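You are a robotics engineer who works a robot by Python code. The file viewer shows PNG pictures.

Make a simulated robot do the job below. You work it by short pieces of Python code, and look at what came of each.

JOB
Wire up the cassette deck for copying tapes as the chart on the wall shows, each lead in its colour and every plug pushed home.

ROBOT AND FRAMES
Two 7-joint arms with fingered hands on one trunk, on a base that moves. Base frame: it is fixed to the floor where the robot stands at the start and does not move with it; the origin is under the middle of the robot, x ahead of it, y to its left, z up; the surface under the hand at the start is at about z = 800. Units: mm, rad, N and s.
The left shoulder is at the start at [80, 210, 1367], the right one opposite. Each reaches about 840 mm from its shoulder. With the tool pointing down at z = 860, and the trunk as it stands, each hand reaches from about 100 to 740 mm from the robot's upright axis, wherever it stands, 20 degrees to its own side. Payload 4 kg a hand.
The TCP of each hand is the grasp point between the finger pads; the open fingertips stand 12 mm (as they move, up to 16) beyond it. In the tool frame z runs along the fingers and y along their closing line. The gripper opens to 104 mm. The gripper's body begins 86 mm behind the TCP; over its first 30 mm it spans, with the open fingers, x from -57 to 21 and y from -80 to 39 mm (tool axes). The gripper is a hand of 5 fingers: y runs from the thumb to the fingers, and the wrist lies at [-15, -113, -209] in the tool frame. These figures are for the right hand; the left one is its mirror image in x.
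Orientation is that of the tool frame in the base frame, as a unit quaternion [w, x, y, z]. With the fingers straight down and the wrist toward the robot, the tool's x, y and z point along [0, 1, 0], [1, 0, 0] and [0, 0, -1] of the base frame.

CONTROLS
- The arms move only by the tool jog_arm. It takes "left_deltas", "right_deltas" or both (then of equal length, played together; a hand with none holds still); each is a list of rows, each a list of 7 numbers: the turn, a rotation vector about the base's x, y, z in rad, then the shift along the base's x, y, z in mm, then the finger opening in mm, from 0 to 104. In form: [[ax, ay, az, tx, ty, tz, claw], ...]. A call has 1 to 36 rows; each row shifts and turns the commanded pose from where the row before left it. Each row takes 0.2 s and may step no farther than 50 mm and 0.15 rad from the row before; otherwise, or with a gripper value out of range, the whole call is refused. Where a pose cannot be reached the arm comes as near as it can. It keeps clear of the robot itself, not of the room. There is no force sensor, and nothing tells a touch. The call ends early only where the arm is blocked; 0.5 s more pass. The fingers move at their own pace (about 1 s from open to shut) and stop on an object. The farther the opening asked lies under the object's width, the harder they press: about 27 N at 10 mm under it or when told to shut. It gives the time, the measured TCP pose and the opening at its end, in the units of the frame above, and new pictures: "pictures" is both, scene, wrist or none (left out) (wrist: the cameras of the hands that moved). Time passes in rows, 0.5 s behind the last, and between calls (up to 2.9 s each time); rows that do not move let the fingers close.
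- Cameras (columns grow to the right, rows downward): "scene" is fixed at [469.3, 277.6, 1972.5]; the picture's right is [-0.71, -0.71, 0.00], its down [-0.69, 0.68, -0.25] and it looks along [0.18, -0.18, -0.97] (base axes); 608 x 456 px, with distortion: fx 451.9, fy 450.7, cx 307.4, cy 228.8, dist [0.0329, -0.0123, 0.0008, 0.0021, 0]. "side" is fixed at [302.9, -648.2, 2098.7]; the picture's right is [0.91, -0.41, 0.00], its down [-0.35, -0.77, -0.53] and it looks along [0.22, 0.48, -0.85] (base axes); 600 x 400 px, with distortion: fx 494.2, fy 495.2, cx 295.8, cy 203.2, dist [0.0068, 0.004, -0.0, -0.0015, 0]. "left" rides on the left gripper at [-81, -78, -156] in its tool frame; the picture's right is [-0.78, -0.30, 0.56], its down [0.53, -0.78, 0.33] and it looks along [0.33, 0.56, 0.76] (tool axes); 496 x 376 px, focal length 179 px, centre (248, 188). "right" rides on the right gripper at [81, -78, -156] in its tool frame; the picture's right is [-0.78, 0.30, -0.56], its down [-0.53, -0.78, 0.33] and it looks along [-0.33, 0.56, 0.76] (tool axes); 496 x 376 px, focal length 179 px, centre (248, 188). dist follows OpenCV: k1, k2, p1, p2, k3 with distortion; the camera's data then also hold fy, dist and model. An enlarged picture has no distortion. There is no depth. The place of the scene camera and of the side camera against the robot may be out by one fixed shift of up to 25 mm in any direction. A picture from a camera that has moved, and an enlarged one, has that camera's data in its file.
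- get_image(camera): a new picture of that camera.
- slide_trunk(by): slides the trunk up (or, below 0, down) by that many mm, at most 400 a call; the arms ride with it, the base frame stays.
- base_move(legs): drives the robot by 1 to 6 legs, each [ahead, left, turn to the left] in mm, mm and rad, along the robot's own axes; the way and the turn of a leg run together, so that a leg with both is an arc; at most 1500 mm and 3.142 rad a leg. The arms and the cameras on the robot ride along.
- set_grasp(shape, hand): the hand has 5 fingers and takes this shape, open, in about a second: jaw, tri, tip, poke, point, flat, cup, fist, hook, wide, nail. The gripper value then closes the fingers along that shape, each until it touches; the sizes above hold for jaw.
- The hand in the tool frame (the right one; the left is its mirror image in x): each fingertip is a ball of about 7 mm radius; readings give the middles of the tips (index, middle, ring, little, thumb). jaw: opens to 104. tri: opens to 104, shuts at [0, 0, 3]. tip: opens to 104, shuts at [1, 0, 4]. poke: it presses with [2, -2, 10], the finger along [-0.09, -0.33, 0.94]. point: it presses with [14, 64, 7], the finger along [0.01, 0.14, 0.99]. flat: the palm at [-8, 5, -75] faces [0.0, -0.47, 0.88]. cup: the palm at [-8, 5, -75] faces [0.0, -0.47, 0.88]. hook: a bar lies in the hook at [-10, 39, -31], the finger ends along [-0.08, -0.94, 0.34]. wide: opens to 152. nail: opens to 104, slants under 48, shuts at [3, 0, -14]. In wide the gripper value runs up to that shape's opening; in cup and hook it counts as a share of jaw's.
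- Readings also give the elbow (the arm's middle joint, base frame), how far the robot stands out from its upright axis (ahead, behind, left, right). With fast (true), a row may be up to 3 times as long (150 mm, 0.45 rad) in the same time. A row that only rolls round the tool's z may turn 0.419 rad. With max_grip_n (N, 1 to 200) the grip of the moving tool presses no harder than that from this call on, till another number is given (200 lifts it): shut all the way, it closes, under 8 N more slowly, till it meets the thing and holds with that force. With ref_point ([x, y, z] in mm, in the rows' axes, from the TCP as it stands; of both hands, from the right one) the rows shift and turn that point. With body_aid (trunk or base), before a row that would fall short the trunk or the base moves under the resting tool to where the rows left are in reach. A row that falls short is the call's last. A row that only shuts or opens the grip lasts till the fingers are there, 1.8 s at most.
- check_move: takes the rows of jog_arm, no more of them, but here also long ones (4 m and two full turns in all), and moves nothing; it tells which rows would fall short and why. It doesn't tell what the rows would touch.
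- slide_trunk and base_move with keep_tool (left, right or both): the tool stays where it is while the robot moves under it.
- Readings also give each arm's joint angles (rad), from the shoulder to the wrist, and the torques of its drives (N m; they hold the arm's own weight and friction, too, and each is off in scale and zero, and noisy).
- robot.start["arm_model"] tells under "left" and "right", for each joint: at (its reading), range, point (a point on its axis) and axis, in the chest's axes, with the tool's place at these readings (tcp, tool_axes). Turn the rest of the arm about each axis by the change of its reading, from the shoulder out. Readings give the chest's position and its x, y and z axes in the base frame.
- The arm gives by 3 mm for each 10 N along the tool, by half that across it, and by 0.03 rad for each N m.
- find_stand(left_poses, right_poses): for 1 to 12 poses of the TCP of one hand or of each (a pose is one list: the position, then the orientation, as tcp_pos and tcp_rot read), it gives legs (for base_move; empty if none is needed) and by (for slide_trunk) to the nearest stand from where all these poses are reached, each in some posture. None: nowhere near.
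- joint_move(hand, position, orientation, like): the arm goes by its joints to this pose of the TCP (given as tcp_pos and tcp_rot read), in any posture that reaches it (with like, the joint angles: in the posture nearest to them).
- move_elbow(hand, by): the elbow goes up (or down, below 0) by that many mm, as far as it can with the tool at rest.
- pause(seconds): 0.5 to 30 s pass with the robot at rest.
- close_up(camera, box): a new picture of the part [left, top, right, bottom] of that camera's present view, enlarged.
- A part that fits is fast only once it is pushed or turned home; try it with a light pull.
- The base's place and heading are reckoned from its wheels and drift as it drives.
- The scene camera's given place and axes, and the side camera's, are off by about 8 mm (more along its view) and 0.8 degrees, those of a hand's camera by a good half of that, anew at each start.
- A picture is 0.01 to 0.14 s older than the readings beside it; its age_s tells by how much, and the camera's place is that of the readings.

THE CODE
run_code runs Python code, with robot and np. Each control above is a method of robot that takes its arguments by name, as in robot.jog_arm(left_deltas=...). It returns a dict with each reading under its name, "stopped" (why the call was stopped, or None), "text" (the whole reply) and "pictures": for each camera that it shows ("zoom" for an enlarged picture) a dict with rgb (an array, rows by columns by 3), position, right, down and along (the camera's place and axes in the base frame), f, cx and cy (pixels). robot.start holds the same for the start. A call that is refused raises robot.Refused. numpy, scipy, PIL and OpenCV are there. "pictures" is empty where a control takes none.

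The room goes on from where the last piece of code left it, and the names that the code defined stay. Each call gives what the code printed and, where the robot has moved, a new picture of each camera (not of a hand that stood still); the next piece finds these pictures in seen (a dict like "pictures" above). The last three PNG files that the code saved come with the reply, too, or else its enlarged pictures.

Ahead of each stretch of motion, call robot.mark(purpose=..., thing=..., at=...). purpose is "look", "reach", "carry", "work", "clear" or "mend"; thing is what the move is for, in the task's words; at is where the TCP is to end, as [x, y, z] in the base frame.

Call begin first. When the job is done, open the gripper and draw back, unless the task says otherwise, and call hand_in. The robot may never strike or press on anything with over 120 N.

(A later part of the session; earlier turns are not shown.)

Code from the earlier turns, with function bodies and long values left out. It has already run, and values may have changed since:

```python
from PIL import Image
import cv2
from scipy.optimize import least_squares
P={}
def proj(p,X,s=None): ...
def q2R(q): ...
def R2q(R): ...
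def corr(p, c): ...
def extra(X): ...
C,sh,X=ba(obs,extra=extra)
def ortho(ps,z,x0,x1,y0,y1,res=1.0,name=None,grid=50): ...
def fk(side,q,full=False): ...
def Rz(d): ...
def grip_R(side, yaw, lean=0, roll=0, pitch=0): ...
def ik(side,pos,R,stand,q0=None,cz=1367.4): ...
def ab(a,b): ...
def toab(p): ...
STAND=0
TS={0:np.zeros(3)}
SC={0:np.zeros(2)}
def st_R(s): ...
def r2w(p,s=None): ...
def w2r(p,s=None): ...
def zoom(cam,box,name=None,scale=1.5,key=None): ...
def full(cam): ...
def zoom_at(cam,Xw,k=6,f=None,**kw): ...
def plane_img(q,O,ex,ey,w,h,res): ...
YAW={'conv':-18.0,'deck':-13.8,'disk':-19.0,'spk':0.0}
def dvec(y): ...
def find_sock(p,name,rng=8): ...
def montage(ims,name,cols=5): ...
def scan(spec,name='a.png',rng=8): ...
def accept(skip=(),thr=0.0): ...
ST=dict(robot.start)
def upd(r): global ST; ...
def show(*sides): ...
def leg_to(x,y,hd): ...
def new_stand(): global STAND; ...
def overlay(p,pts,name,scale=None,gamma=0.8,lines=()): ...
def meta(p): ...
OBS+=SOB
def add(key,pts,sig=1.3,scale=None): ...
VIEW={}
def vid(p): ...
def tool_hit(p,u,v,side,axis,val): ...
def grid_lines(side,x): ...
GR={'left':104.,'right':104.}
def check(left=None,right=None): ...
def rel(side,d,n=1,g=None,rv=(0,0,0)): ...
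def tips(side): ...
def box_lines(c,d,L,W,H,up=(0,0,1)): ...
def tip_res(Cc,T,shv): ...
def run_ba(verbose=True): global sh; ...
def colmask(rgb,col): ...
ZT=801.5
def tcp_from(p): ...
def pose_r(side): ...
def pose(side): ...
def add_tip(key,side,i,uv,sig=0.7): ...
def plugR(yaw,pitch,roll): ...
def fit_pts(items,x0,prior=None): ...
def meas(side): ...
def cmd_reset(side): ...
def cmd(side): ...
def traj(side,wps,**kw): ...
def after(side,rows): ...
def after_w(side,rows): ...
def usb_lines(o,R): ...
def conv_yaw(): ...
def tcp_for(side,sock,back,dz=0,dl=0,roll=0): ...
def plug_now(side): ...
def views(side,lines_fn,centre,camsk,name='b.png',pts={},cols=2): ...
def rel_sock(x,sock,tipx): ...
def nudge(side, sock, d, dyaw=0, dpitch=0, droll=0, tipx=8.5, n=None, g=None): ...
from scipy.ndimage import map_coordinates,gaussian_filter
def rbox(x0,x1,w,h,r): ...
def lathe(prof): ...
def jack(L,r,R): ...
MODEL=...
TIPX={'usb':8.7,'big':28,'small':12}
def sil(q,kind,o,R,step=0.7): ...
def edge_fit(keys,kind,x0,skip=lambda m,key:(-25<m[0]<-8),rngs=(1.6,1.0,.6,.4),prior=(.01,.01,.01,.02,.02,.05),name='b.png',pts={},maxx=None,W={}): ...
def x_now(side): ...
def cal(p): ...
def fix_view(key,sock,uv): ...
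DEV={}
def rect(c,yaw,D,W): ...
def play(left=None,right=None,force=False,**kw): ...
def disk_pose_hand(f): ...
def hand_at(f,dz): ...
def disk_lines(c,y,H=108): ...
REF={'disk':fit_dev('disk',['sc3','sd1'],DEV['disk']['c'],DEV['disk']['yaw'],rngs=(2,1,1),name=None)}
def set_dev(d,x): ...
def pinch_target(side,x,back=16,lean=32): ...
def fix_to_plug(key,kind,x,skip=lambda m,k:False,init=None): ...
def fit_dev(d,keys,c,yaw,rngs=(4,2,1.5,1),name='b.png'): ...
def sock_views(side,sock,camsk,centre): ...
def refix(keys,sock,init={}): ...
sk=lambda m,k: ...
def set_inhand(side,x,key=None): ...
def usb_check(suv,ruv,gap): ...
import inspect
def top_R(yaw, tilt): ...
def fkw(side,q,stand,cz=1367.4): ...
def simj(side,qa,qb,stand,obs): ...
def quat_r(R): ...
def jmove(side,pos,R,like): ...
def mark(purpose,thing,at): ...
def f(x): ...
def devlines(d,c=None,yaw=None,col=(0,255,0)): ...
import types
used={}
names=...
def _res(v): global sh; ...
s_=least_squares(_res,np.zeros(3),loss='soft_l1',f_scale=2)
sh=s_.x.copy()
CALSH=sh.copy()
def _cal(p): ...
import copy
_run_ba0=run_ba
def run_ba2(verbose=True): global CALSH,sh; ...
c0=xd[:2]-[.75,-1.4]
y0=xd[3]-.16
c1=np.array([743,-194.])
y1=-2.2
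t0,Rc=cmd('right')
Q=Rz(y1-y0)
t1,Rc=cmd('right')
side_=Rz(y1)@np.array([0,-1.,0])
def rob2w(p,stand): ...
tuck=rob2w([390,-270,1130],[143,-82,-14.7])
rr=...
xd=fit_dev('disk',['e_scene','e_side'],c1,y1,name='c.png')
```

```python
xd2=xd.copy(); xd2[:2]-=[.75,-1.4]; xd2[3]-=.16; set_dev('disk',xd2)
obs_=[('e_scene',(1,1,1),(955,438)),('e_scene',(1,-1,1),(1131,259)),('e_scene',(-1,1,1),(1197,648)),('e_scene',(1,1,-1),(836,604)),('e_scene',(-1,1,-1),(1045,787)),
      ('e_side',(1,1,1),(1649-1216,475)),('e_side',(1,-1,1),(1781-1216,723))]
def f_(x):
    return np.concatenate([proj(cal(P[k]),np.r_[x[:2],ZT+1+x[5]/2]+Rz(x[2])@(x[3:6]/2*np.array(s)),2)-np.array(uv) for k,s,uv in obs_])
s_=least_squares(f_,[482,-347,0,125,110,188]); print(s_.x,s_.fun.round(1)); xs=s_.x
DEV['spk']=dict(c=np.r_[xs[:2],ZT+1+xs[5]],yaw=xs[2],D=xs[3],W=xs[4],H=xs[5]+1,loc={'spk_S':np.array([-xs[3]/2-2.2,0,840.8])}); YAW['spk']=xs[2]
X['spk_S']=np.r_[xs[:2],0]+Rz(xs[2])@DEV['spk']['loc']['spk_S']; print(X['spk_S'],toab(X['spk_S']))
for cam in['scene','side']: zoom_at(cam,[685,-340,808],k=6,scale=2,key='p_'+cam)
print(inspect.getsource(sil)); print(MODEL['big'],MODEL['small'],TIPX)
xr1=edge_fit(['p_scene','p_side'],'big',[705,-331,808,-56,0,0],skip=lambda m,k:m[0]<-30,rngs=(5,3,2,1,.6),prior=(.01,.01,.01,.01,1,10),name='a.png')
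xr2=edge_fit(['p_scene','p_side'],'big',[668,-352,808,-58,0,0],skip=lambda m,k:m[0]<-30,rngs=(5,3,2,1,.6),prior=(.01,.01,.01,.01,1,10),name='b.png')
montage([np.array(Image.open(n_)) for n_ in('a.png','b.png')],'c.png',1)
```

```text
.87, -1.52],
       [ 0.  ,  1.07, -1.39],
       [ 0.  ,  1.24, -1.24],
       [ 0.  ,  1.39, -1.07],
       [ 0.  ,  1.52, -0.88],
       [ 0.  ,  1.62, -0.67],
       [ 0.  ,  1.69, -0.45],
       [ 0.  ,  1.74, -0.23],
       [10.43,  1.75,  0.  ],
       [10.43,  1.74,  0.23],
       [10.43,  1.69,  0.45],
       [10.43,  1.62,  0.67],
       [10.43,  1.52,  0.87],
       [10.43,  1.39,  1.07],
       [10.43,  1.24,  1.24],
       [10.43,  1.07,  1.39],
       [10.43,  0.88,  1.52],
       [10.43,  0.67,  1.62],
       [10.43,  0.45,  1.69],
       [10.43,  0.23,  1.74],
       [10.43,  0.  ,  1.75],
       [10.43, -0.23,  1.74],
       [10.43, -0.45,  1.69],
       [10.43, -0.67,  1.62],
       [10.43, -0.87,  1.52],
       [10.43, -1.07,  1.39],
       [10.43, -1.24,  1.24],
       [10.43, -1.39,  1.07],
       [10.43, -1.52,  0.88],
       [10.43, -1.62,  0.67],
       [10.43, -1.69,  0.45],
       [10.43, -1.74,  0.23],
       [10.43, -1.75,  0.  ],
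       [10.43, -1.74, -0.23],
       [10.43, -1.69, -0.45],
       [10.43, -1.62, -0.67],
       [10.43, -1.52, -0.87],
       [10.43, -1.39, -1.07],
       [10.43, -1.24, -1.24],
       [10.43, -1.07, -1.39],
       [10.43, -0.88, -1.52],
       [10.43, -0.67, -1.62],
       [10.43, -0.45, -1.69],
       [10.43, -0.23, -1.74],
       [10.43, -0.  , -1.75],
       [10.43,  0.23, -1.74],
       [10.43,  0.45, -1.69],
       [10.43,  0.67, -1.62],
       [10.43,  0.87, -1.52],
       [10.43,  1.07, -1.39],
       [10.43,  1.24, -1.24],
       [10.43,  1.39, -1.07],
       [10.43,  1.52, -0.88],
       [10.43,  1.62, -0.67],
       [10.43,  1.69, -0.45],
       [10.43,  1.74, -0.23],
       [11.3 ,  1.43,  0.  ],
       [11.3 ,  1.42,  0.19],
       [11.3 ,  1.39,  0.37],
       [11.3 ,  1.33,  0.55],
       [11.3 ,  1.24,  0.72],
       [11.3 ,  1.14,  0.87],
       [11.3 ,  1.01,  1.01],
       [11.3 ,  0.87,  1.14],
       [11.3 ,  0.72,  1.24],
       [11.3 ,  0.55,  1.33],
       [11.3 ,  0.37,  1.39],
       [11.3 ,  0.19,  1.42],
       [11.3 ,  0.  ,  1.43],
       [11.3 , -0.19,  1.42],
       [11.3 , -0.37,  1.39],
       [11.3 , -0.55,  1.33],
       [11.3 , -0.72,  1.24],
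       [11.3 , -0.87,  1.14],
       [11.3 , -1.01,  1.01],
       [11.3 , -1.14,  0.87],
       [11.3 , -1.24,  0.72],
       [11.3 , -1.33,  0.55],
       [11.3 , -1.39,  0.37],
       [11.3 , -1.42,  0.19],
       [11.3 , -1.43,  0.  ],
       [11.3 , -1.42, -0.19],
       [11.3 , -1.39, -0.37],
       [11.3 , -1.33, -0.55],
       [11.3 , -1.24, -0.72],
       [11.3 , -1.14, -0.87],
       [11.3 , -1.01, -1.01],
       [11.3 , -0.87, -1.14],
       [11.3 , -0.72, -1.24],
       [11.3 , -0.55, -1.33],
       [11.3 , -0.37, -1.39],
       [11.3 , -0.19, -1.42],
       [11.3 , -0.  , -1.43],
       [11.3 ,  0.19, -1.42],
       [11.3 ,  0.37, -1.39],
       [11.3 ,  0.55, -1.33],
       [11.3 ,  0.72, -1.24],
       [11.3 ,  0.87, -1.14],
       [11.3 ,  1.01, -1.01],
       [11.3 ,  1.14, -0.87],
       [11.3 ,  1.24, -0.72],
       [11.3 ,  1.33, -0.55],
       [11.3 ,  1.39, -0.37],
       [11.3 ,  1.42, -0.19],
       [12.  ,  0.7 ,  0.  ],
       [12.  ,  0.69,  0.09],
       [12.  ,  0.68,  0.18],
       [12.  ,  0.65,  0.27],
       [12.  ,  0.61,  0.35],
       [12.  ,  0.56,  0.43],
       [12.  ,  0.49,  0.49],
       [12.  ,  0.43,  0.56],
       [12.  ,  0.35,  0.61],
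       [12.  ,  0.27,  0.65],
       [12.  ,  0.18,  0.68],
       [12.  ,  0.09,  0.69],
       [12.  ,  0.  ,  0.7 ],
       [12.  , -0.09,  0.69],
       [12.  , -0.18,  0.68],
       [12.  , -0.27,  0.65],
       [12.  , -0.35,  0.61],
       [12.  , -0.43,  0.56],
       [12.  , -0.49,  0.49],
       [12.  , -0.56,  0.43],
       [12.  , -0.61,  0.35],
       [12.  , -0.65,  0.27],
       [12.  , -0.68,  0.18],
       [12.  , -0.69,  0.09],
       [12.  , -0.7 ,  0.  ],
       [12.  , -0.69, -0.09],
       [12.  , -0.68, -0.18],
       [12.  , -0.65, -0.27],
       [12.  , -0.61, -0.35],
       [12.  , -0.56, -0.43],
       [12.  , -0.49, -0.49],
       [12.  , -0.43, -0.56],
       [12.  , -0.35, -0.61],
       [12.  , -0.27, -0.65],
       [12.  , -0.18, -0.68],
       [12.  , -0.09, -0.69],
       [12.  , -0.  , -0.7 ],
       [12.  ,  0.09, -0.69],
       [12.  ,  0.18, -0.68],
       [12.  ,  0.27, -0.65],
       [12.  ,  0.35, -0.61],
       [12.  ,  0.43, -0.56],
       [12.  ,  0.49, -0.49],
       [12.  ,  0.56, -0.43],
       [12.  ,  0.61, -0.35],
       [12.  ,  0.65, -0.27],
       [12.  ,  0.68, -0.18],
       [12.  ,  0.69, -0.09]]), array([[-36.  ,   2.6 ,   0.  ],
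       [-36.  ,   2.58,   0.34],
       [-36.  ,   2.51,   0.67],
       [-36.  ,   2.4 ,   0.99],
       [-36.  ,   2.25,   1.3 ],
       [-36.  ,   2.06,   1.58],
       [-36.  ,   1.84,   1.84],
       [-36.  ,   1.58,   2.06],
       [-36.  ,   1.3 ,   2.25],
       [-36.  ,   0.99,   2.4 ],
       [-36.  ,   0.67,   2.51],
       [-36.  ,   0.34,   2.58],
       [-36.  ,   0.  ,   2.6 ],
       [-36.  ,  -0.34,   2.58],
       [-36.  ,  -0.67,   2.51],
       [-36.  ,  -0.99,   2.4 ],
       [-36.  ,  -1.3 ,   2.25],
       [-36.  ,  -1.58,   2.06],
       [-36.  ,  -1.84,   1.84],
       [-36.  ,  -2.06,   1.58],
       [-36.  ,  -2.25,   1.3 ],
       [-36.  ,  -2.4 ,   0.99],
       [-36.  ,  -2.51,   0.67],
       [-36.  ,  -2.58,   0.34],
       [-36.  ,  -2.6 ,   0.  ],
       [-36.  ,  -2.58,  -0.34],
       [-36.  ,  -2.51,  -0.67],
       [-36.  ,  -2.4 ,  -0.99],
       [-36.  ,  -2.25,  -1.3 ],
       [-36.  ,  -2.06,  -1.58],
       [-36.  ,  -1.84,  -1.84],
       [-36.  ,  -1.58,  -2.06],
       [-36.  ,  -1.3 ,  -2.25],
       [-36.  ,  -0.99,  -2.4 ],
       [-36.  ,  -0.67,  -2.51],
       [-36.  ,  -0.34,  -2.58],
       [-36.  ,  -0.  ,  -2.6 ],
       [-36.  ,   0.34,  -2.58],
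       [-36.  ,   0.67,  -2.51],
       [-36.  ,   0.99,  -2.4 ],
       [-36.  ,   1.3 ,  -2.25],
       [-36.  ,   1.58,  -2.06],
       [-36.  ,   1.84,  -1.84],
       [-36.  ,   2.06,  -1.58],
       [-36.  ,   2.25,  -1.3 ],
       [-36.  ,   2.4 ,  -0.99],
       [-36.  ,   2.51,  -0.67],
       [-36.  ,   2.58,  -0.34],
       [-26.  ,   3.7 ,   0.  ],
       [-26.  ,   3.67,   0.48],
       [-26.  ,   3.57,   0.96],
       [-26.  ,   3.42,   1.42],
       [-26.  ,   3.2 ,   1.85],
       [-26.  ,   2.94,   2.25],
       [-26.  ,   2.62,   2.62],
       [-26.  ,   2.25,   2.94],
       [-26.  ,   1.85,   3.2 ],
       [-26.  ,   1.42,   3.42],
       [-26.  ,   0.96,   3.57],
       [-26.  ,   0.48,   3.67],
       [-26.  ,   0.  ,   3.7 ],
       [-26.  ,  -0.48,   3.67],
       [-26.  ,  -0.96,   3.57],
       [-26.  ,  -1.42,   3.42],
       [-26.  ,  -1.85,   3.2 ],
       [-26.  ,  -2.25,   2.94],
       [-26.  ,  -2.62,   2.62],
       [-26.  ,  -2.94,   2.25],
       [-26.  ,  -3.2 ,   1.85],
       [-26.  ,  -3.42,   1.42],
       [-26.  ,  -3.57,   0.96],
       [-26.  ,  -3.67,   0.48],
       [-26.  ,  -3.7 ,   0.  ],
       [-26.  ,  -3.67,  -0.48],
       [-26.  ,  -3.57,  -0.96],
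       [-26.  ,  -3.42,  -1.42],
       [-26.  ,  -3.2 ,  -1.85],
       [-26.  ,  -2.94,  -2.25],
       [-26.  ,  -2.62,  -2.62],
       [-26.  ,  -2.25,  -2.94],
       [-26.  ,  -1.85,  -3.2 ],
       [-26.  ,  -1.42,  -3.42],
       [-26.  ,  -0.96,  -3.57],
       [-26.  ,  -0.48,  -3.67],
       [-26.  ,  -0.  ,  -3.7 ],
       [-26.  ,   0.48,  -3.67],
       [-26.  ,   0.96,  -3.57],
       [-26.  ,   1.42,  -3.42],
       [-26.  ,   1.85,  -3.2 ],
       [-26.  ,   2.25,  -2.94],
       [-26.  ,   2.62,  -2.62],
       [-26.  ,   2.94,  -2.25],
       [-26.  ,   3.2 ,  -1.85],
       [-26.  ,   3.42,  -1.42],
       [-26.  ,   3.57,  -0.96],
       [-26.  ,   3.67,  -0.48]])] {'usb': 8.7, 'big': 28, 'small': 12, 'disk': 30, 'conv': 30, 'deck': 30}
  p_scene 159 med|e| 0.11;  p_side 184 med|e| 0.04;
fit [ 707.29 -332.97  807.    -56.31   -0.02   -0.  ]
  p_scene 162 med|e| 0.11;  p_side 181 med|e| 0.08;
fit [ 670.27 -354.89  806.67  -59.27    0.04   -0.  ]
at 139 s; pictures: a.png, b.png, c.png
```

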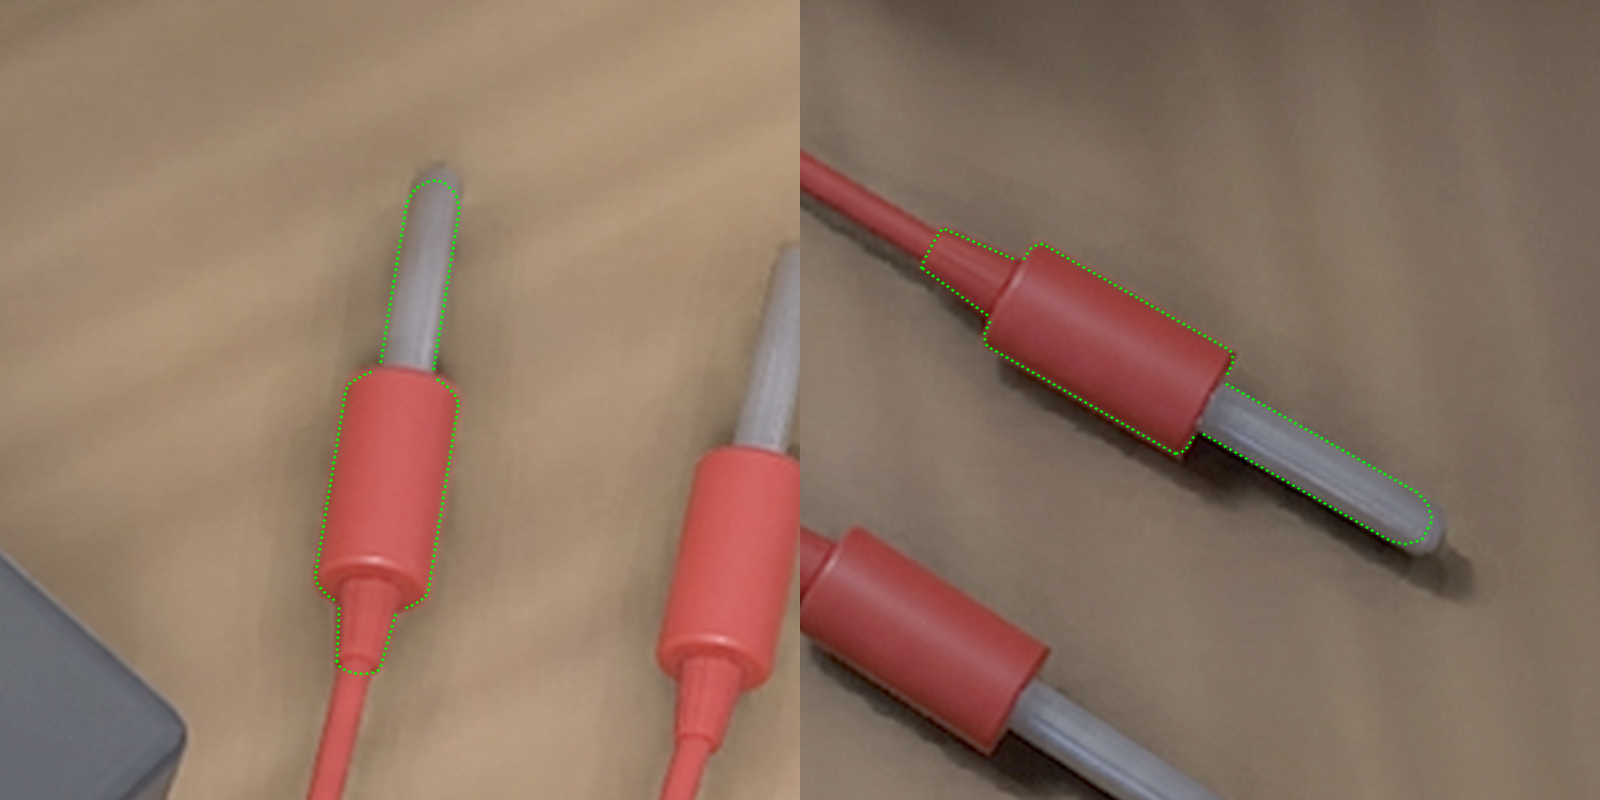

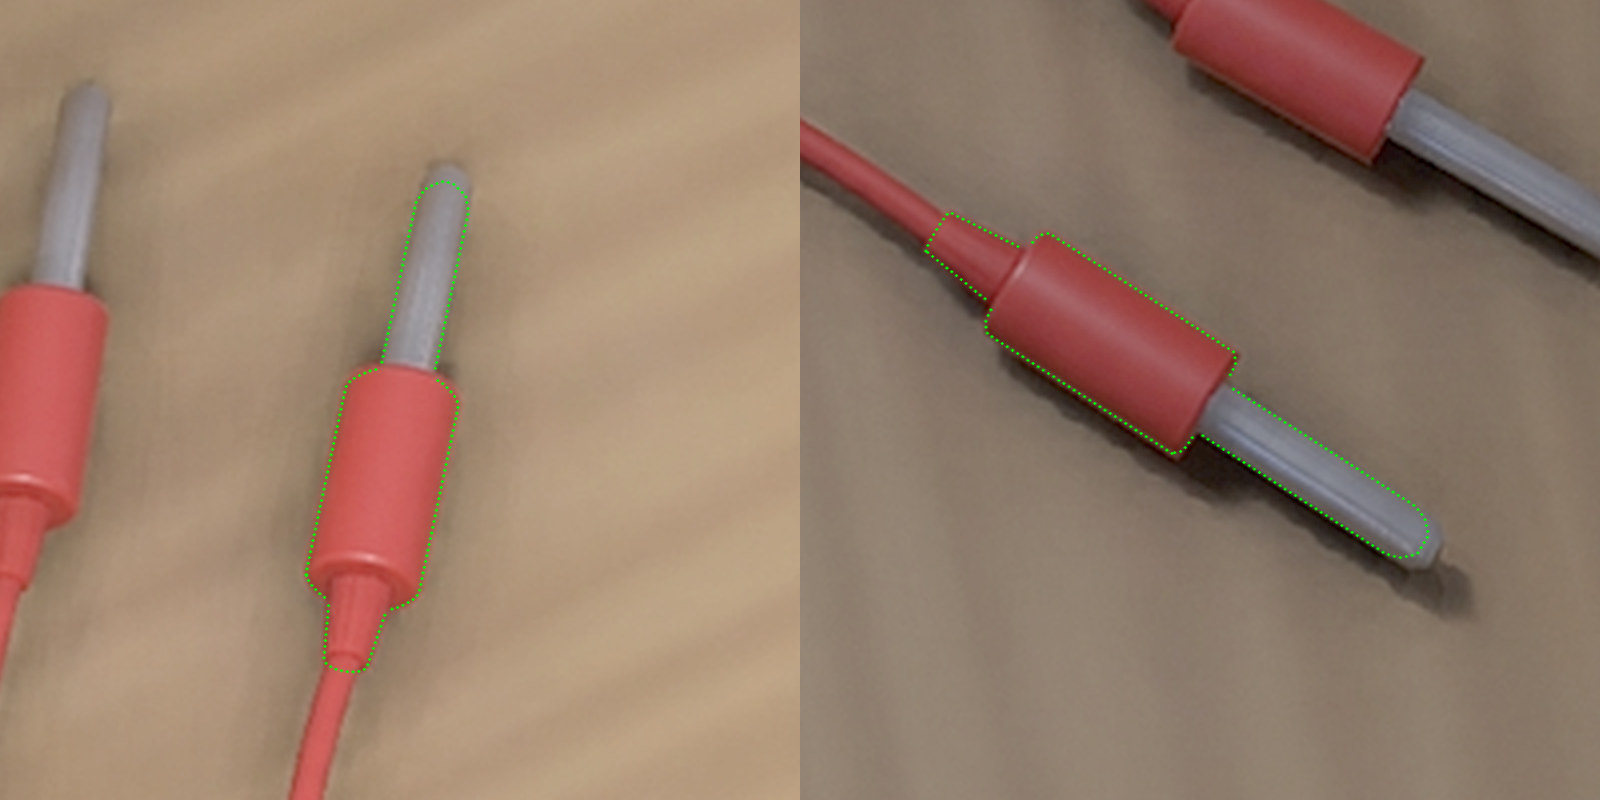

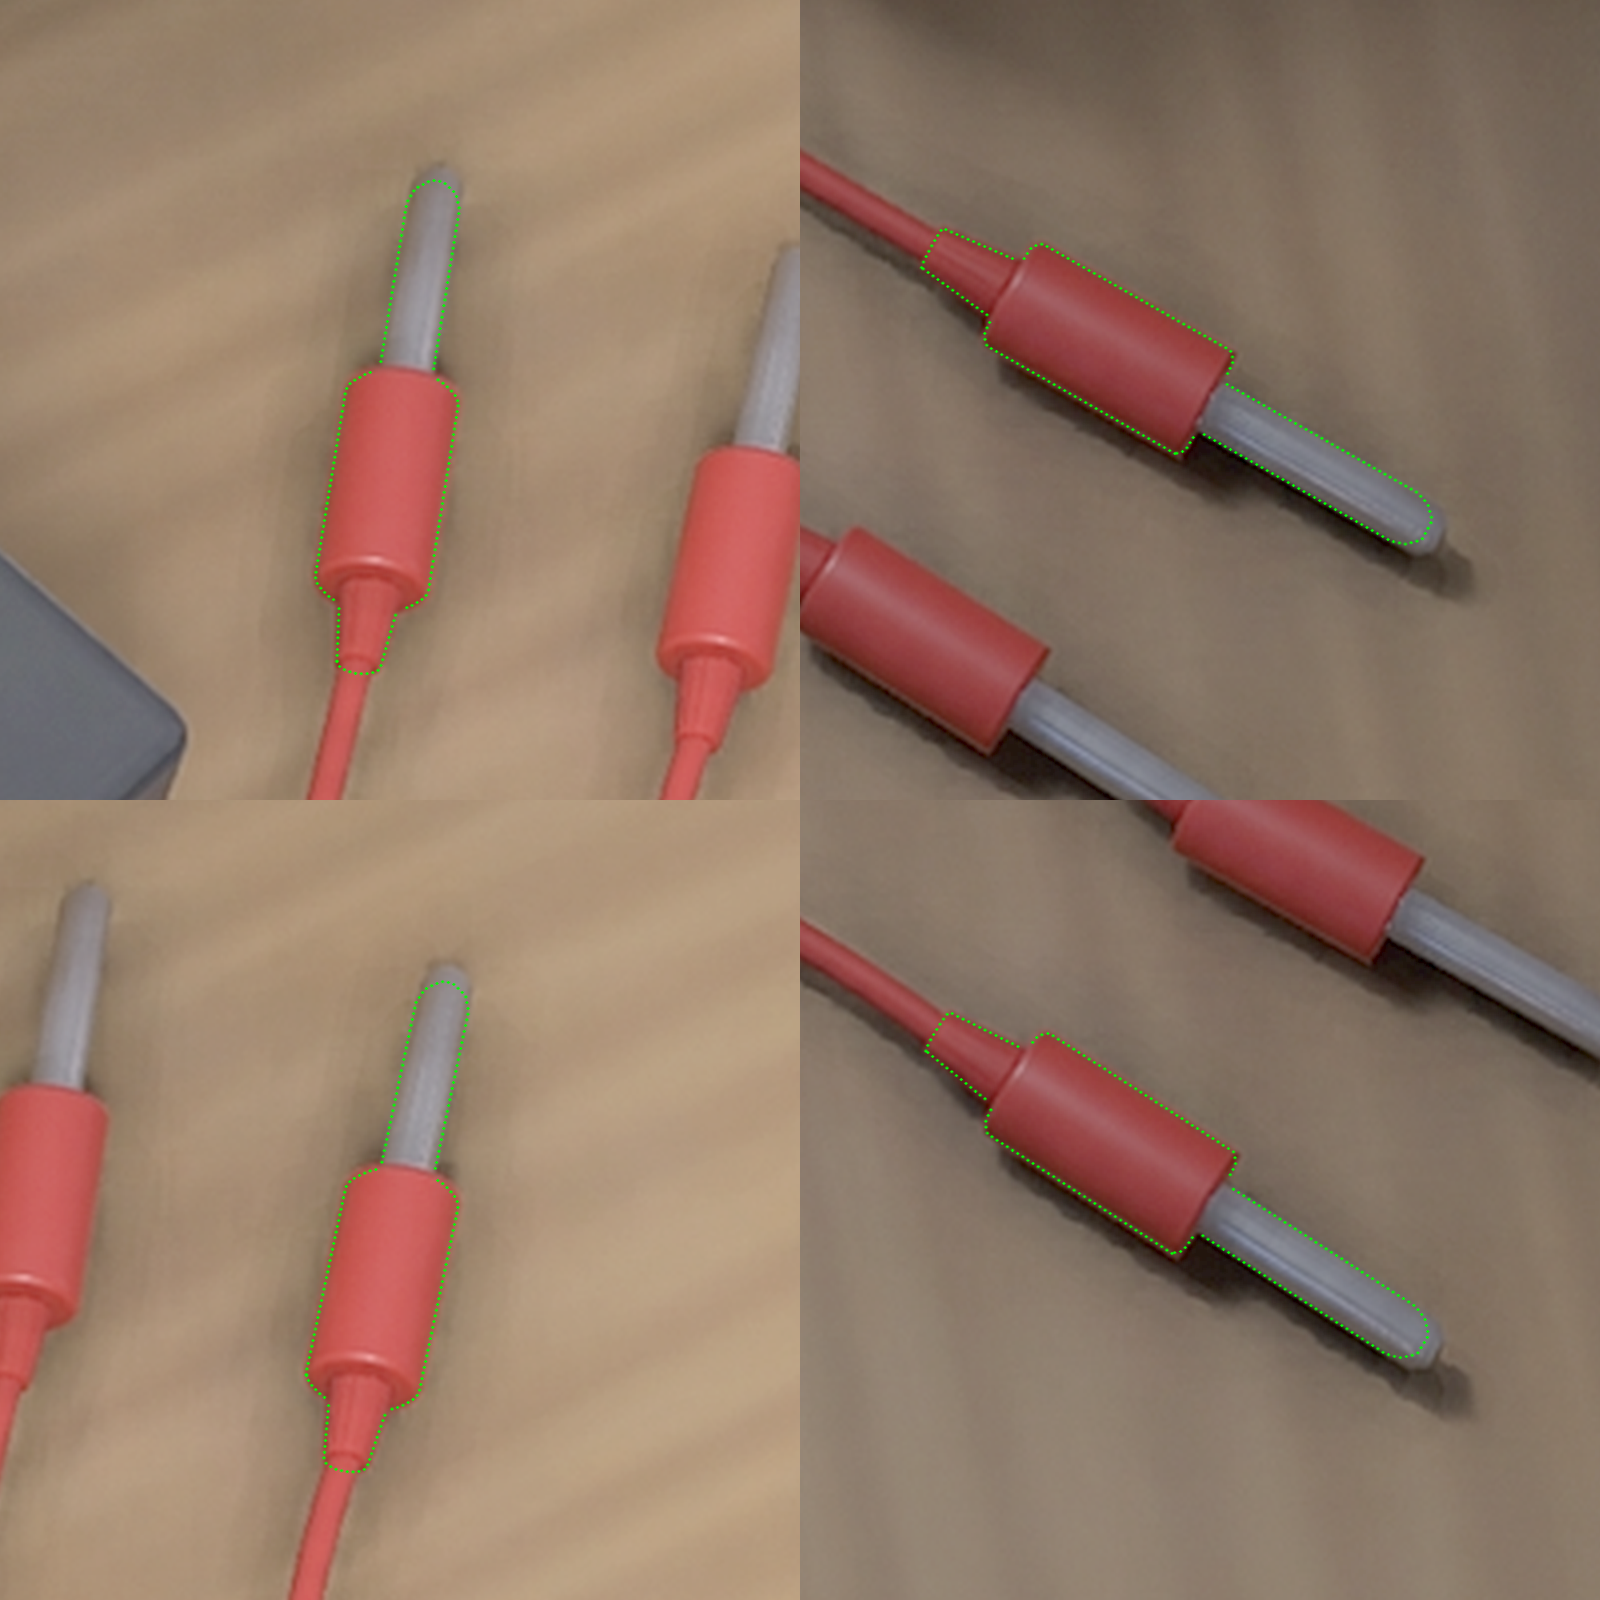

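View /workdir/runs/start0/c.png

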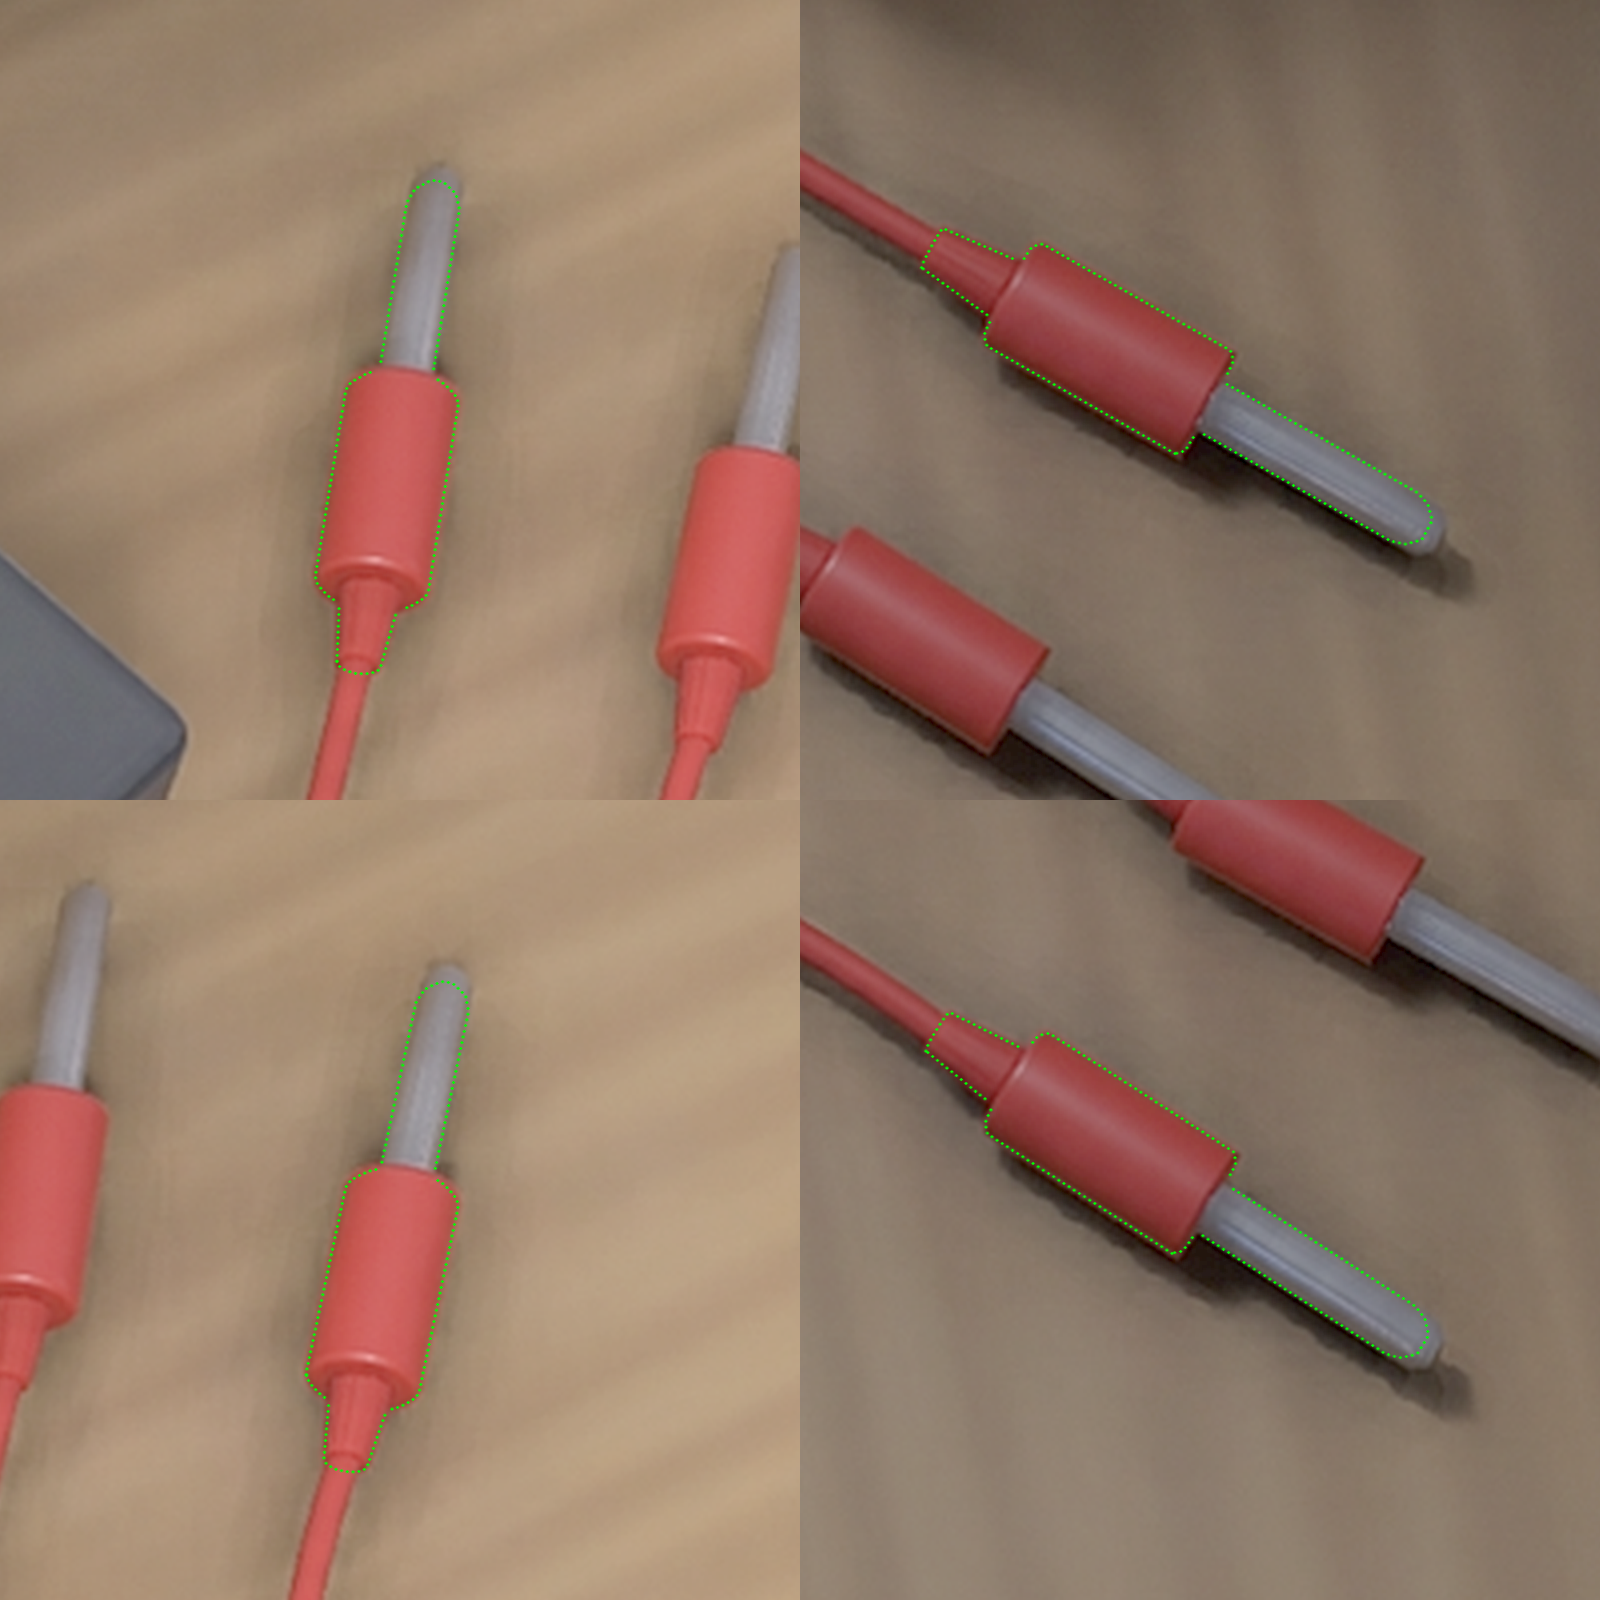

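```python
Mb=MODEL['big']
for m_ in Mb:
    rad=np.hypot(m_[:,1],m_[:,2])
    if m_[:,0].max()>20: m_[m_[:,0]>20,0]+=2
    elif rad.max()>6: m_[:,1:]*=7/6.75
TIPX['big']=30
print(xs,X['spk_S'],toab(X['spk_S']))
def boxdist(p,d):
    D=DEV[d]; l=Rz(-D['yaw'])@(np.array(p)-np.r_[D['c'][:2],ZT+D['H']/2]); q=np.abs(l)-np.array([D['D'],D['W'],D['H']])/2
    return np.linalg.norm(np.maximum(q,0))+min(q.max(),0)
def hand_pts(side,p,R):
    sx=-1 if side=='left' else 1
    L=[((0,-15,-15),10),((0,18,-15),10),((0,-38,-50),15),((0,-50,-80),22),((6*sx,32,-45),11),((6*sx,25,-85),15),((-28*sx,28,-35),11),((-45*sx,22,-45),11),((-40*sx,15,-90),17),((-15*sx,-25,-105),36),((-15*sx,-70,-153),38),((81*sx,-78,-156),26),((40*sx,-85,-170),12)]
    return [(p+R@np.array(v,float),r) for v,r in L]
def clear(side,p,R,stand,q0=None,devs=('spk','conv','deck','disk')):
    q,e,el,wr=ik(side,p,R,stand,q0=q0); H=hand_pts(side,p,R)+[(wr,50)]+[(wr+(el-wr)*s,45) for s in(.2,.4,.6,.8,1)]
    cl={d:min(boxdist(h,d)-r for h,r in H) for d in devs}
    return q,e,cl
def rep(name,side,p,R,stand,q0=None):
    q,e,cl=clear(side,np.array(p,float),R,stand,q0); print(name,q,'err %.1f'%e,{k:round(v) for k,v in cl.items() if v<60}); return q
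for st in ([*ab(140,-60)[:2],-44],[*ab(150,-70)[:2],-35],[*ab(150,-120)[:2],-28],[*ab(160,-160)[:2],-14.5]):
    print(np.round(st))
    for nm,x in(('R1',xr1),('R2',xr2)):
        for lean,roll in[(0,0),(10,0),(10,-8),(0,-8)]:
            g=x[:3]-15*dvec(x[3])+[0,0,5]; rep('  %s lean %d roll %d'%(nm,lean,roll),'left',g,grip_R('left',x[3],lean,roll),st)
    for s_ in('deck_R','conv_R'):
        y_=YAW[s_[:4]]; rep('  '+s_,'left',X[s_]-18*dvec(y_)+[0,0,3],grip_R('left',y_,30),st)
```

```text
[ 483.06 -349.79    0.09  126.03  111.66  188.08] [ 417.85 -349.9   840.8 ] [ 492.14 -234.13]
[121. -93. -44.]
  R1 lean 0 roll 0 [-0.24  0.71  0.23  0.43 -0.87 -1.18  1.78] err 0.0 {'spk': 9, 'disk': 27}
  R1 lean 10 roll 0 [-0.31  0.55  0.32  0.68 -0.9  -1.08  1.82] err 0.0 {'spk': -11, 'disk': 17}
  R1 lean 10 roll -8 [-0.24  0.55  0.31  0.73 -0.71 -1.07  1.67] err 0.0 {'spk': 11, 'disk': 11}
  R1 lean 0 roll -8 [-0.18  0.7   0.25  0.5  -0.72 -1.17  1.62] err 0.0 {'spk': 27, 'disk': 22}
  R2 lean 0 roll 0 [-0.37  0.68  0.35  0.5  -0.93 -1.2   1.77] err 0.0 {'spk': -18, 'disk': 52}
  R2 lean 10 roll 0 [-0.44  0.52  0.38  0.72 -0.92 -1.1   1.83] err 0.0 {'spk': -25, 'disk': 45}
  R2 lean 10 roll -8 [-0.37  0.51  0.36  0.79 -0.72 -1.1   1.69] err 0.0 {'spk': -8, 'disk': 36}
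  R2 lean 0 roll -8 [-0.32  0.66  0.35  0.57 -0.77 -1.19  1.62] err 0.0 {'spk': 8, 'disk': 45}
  deck_R [ 0.78 -0.22  0.19  1.52 -0.6  -0.67  1.69] err 0.0 {'conv': 28, 'deck': 18}
  conv_R [ 1.02 -0.62 -0.22  1.71 -1.03 -0.61  2.05] err 0.0 {'conv': 17}
[ 128. -105.  -35.]
  R1 lean 0 roll 0 [-0.33  0.85 -0.03  0.18 -0.69 -1.13  1.89] err 0.6 {'spk': 9, 'disk': 27}
  R1 lean 10 roll 0 [-0.35  0.64  0.05  0.52 -0.77 -1.09  1.91] err 0.0 {'spk': -11, 'disk': 17}
  R1 lean 10 roll -8 [-0.35  0.63  0.23  0.59 -0.7  -1.05  1.73] err 0.0 {'spk': 14, 'disk': 11}
  R1 lean 0 roll -8 [-0.28  0.82  0.04  0.29 -0.6  -1.12  1.72] err 0.2 {'spk': 33, 'disk': 22}
  R2 lean 0 roll 0 [-0.44  0.8   0.12  0.29 -0.8  -1.18  1.87] err 0.2 {'spk': -18, 'disk': 52}
  R2 lean 10 roll 0 [-0.53  0.61  0.31  0.58 -0.92 -1.09  1.88] err 0.0 {'spk': -25, 'disk': 45}
  R2 lean 10 roll -8 [-0.47  0.6   0.28  0.65 -0.72 -1.08  1.73] err 0.0 {'spk': -8, 'disk': 36}
  R2 lean 0 roll -8 [-0.4   0.77  0.16  0.39 -0.67 -1.16  1.7 ] err 0.1 {'spk': 8, 'disk': 45}
  deck_R [ 0.7  -0.2   0.05  1.5  -0.66 -0.71  1.75] err 0.0 {'conv': 28, 'deck': 18}
  conv_R [ 0.93 -0.6  -0.32  1.69 -1.08 -0.65  2.06] err 0.0 {'conv': 17}
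[ 115. -154.  -28.]
  R1 lean 0 roll 0 [-0.37  0.83 -0.06  0.23 -0.68 -1.1   1.82] err 0.4 {'spk': 9, 'disk': 27}
  R1 lean 10 roll 0 [-0.42  0.63  0.15  0.54 -0.83 -1.02  1.82] err 0.0 {'spk': -11, 'disk': 17}
  R1 lean 10 roll -8 [-0.35  0.63  0.15  0.59 -0.64 -1.02  1.66] err 0.0 {'spk': 13, 'disk': 11}
  R1 lean 0 roll -8 [-0.31  0.82 -0.02  0.29 -0.55 -1.09  1.65] err 0.2 {'spk': 32, 'disk': 22}
  R2 lean 0 roll 0 [-0.48  0.75  0.09  0.36 -0.78 -1.15  1.79] err 0.1 {'spk': -18, 'disk': 52}
  R2 lean 10 roll 0 [-0.54  0.58  0.21  0.63 -0.85 -1.06  1.81] err 0.0 {'spk': -25, 'disk': 45}
  R2 lean 10 roll -8 [-0.47  0.58  0.19  0.68 -0.65 -1.05  1.66] err 0.0 {'spk': -8, 'disk': 36}
  R2 lean 0 roll -8 [-0.42  0.74  0.1   0.42 -0.63 -1.14  1.63] err 0.0 {'spk': 8, 'disk': 45}
  deck_R [ 0.45 -0.09  0.25  1.41 -0.59 -0.69  1.64] err 0.0 {'conv': 28, 'deck': 18}
  conv_R [ 0.88 -0.51 -0.29  1.66 -0.93 -0.61  1.87] err 0.0 {'conv': 17}
[ 115. -195.  -14.]
  R1 lean 0 roll 0 [-0.53  0.94 -0.29  0.03 -0.49 -0.98  1.83] err 8.4 {'spk': 6, 'disk': 27}
  R1 lean 10 roll 0 [-0.53  0.76  0.    0.33 -0.77 -0.94  1.85] err 0.1 {'spk': -11, 'disk': 17}
  R1 lean 10 roll -8 [-0.47  0.76  0.    0.37 -0.57 -0.93  1.68] err 0.1 {'spk': 17, 'disk': 11}
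  R1 lean 0 roll -8 [-0.48  0.97 -0.23  0.03 -0.38 -0.94  1.68] err 6.7 {'spk': 34, 'disk': 22}
  R2 lean 0 roll 0 [-0.61  0.9  -0.22  0.1  -0.56 -1.04  1.84] err 1.5 {'spk': -17, 'disk': 52}
  R2 lean 10 roll 0 [-0.63  0.67  0.07  0.47 -0.79 -0.99  1.82] err 0.0 {'spk': -25, 'disk': 45}
  R2 lean 10 roll -8 [-0.57  0.68  0.05  0.51 -0.59 -0.98  1.66] err 0.0 {'spk': -8, 'disk': 36}
  R2 lean 0 roll -8 [-0.55  0.9  -0.14  0.16 -0.46 -1.02  1.67] err 0.8 {'spk': 8, 'disk': 45}
  deck_R [ 0.17  0.05  0.34  1.29 -0.6  -0.68  1.6 ] err 0.0 {'conv': 28, 'deck': 18}
  conv_R [ 0.63 -0.37 -0.31  1.59 -0.85 -0.68  1.84] err 0.0 {'conv': 17}
at 139 s; pictures: none, as the robot has not moved
```

```python
standA=[*ab(143,-68)[:2],-41]
leg=leg_to(*standA); print(standA,leg)
gR1=xr1[:3]-15*dvec(xr1[3])
mark('reach','red plug',gR1)
r=upd(robot.base_move(legs=[leg] if np.ndim(leg)==1 else leg)); print(ST['robot x, y, heading'],r.get('stopped'))
new_stand(); cmd_reset('left'); cmd_reset('right'); print(pose('left')[0],pose('right')[0],TS[STAND])
```

```text
[np.float64(121.41927229836739), np.float64(-101.63838012549644), -41] [-8.255241131663606, -28.587175111581, -0.46317390400314784]
[121.6, -105.2, -0.722] None
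[ 630.51 -200.54 1071.34] [ 239.36 -564.9  1128.58] [-0.77  0.96  0.  ]
at 141 s; pictures: scene, right, left, side
```

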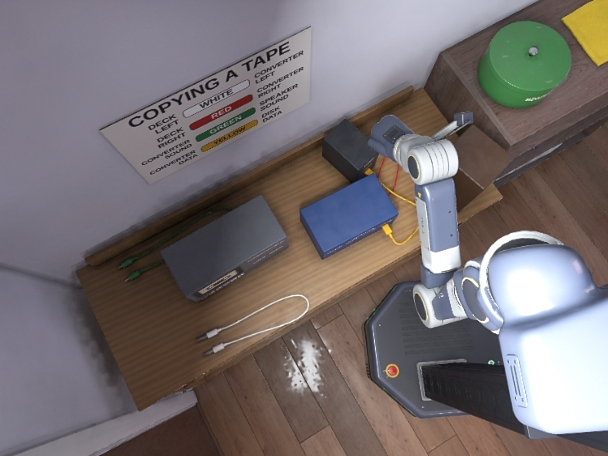

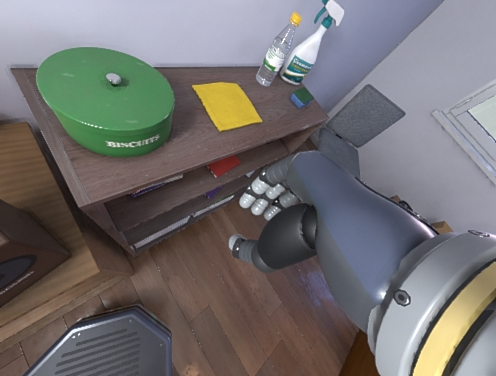

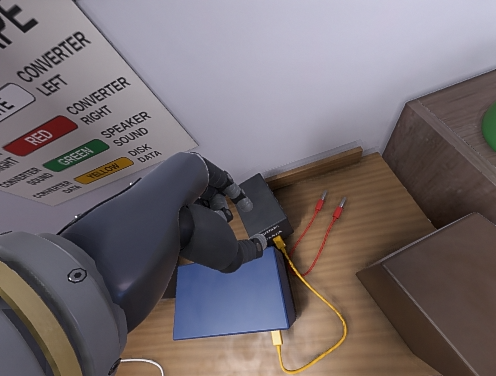

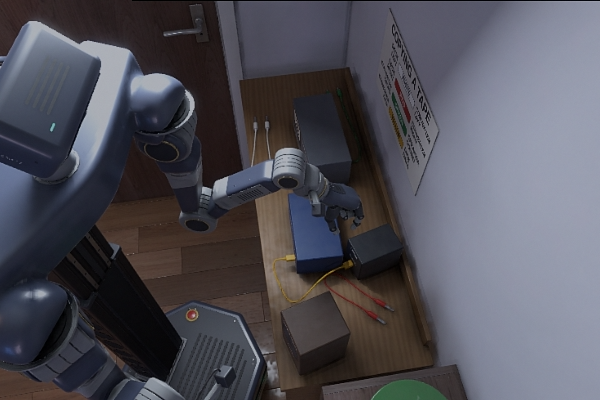

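```python
def reg(items,rngs=(6,4,2.5,1.5,1),yaw=True,apply=True,name='m.png'):
    # items: (key,kind,x,skip); finds the shift and turn of the stand that lays the known things over the hand cameras' pictures
    T0=TS[STAND].copy(); keys=sorted({i[0] for i in items})
    for k in keys: P[k].pop('fix',None)
    lab={k:gaussian_filter(cv2.cvtColor(np.clip(255*(P[k]['rgb']/255.)**.7,0,255).astype(np.uint8),cv2.COLOR_RGB2LAB).astype(float)*[.6,1.5,1.5],(.8,.8,0)) for k in keys}
    ctr_=np.mean([i[2][:3] for i in items],0); z=np.zeros(4); Q0={k:cal(P[k]) for k in keys}
    def cams_(z):
        out={}
        for k in keys:
            q=dict(Q0[k]); A=Rz(z[3]); q['position']=ctr_+A@(q['position']-ctr_)+z[:3]
            for a in('right','down','along'): q[a]=A@q[a]
            out[k]=q
        return out
    for rg in rngs:
        Q=cams_(z); D=[]
        for k,kind,x,skip in items:
            R=plugR(*x[3:]); S,pm=sil(Q[k],kind,x[:3],R); S=np.array([s for s in S if not skip(s[:3])])
            H_,W_=lab[k].shape[:2]; S=S[(S[:,3]>3)&(S[:,3]<W_-3)&(S[:,4]>3)&(S[:,4]<H_-3)]
            if not len(S): continue
            ts=np.arange(-rg*pm-1,rg*pm+1.01,.25); U=S[:,None,3:5]+ts[None,:,None]*S[:,None,5:7]
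            pr=np.stack([map_coordinates(lab[k][...,c],[U[...,1],U[...,0]],order=1,mode='nearest') for c in range(3)],-1)
            gr=np.linalg.norm(pr[:,8:]-pr[:,:-8],axis=2); tt=ts[4:-4]; j=(gr*np.exp(-.5*(tt/(rg*pm))**2)).argmax(1); st=gr[np.arange(len(j)),j]; ok=st>5
            D.append((k,x[:3]+S[ok,:3]@R.T,(S[:,3:5]+tt[j,None]*S[:,5:7])[ok],S[ok,5:7],pm,np.minimum(st[ok],20)/20))
        def f(z):
            Q=cams_(z); return np.concatenate([w*((proj(Q[k],m,1)-u)*n).sum(1)/pm for k,m,u,n,pm,w in D]+[z*[.03,.03,1.0,.3 if yaw else 100]])
        s=least_squares(f,z,loss='cauchy',f_scale=.4); z=s.x
    Q=cams_(z); print('reg shift',z[:3],'turn %.2f'%z[3],'med %.2f'%np.median(abs(s.fun)))
    ims=[]
    for k in keys:
        im=overlay(P[k],{},None,scale=2,gamma=.6)
        for kk,kind,x,skip in items:
            if kk==k:
                for a in sil(Q[k],kind,x[:3],plugR(*x[3:]),1.5)[0][:,3:5]: cv2.circle(im,tuple(np.round(((a+.5)*2-.5)*16).astype(int)),12,(0,255,0),-1,cv2.LINE_AA,4)
        ims.append(im)
    if name: montage(ims,name,2)
    if apply:
        b=np.r_[SC[STAND]+T0[:2],0]; b2=ctr_+Rz(z[3])@(b-ctr_)+z[:3]; TS[STAND]=np.r_[b2[:2]-SC[STAND],T0[2]+np.radians(z[3])]; print('TS',TS[STAND]*[1,1,57.3])
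    return z
zoom_at('left',[680,-335,808],k=5,scale=2,key='v_left')
no=lambda m:False
z=reg([('v_left','big',xr1,no),('v_left','big',xr2,no)],yaw=False,apply=False)
```

```text
reg shift [2.31 5.15 0.2 ] turn 0.00 med 0.12
at 141 s; pictures: m.png
```

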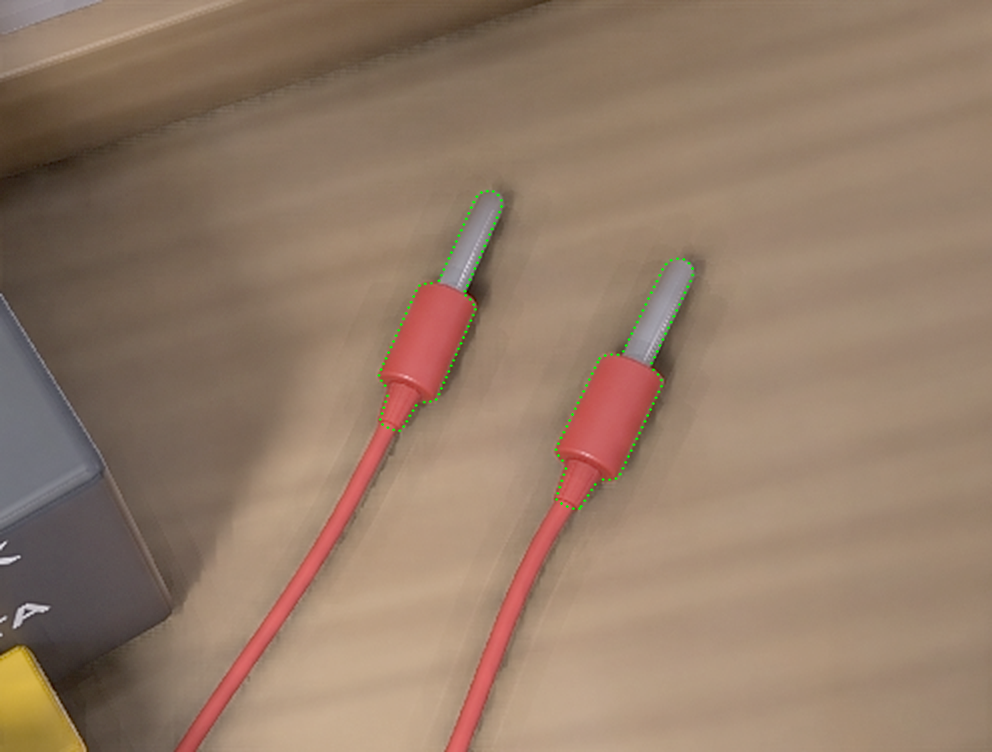

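View /workdir/runs/start0/m.png

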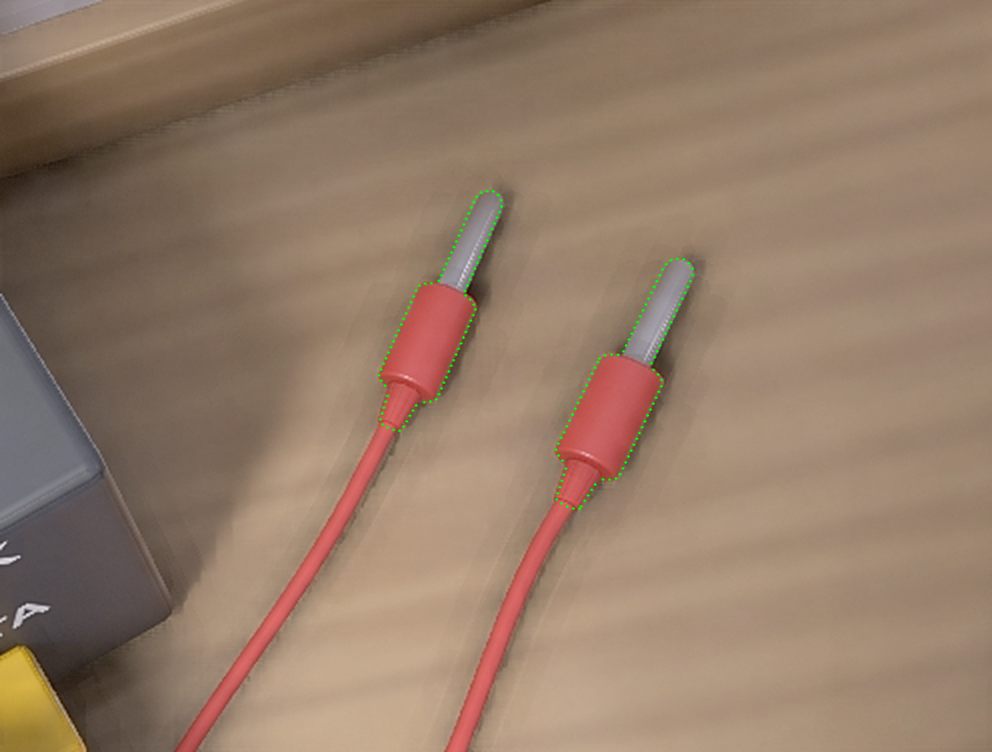

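```python
NPIC=[0]
def nn(): NPIC[0]+=1; return 'p%03d.png'%NPIC[0]
for cam,k in [('scene',3),('side',3)]: zoom_at(cam,[618,-61,870],k=k,scale=2,key='e_'+cam)
xc=fit_dev('conv',['e_scene','e_side'],DEV['conv']['c'],DEV['conv']['yaw'],name=None); print(DEV['conv']['c'],DEV['conv']['yaw'])
zoom_at('left',[640,-120,870],k=2.2,scale=2,key='v_left2')
xdk=np.r_[xd[:2],ZT+DEV['disk']['H']/2,xd[3],0,0]
z=reg([('v_left','big',xr1,no),('v_left','big',xr2,no),('v_left2','conv',xc,lambda m:m[2]<0 or m[0]>40),('v_left2','disk',xdk,lambda m:m[2]<0 or m[1]>0)],yaw=True,apply=False,name=nn())
```

```text
e_scene 529 med|e| 0.09;  e_side 291 med|e| 0.30;
fit [620.86 -63.64 845.67 -17.38  -0.    -0.  ]
[618.17 -61.23 889.54] -17.940206032408334
reg shift [ 3.    4.04 -4.21] turn 0.36 med 0.12
at 141 s; pictures: p001.png
```

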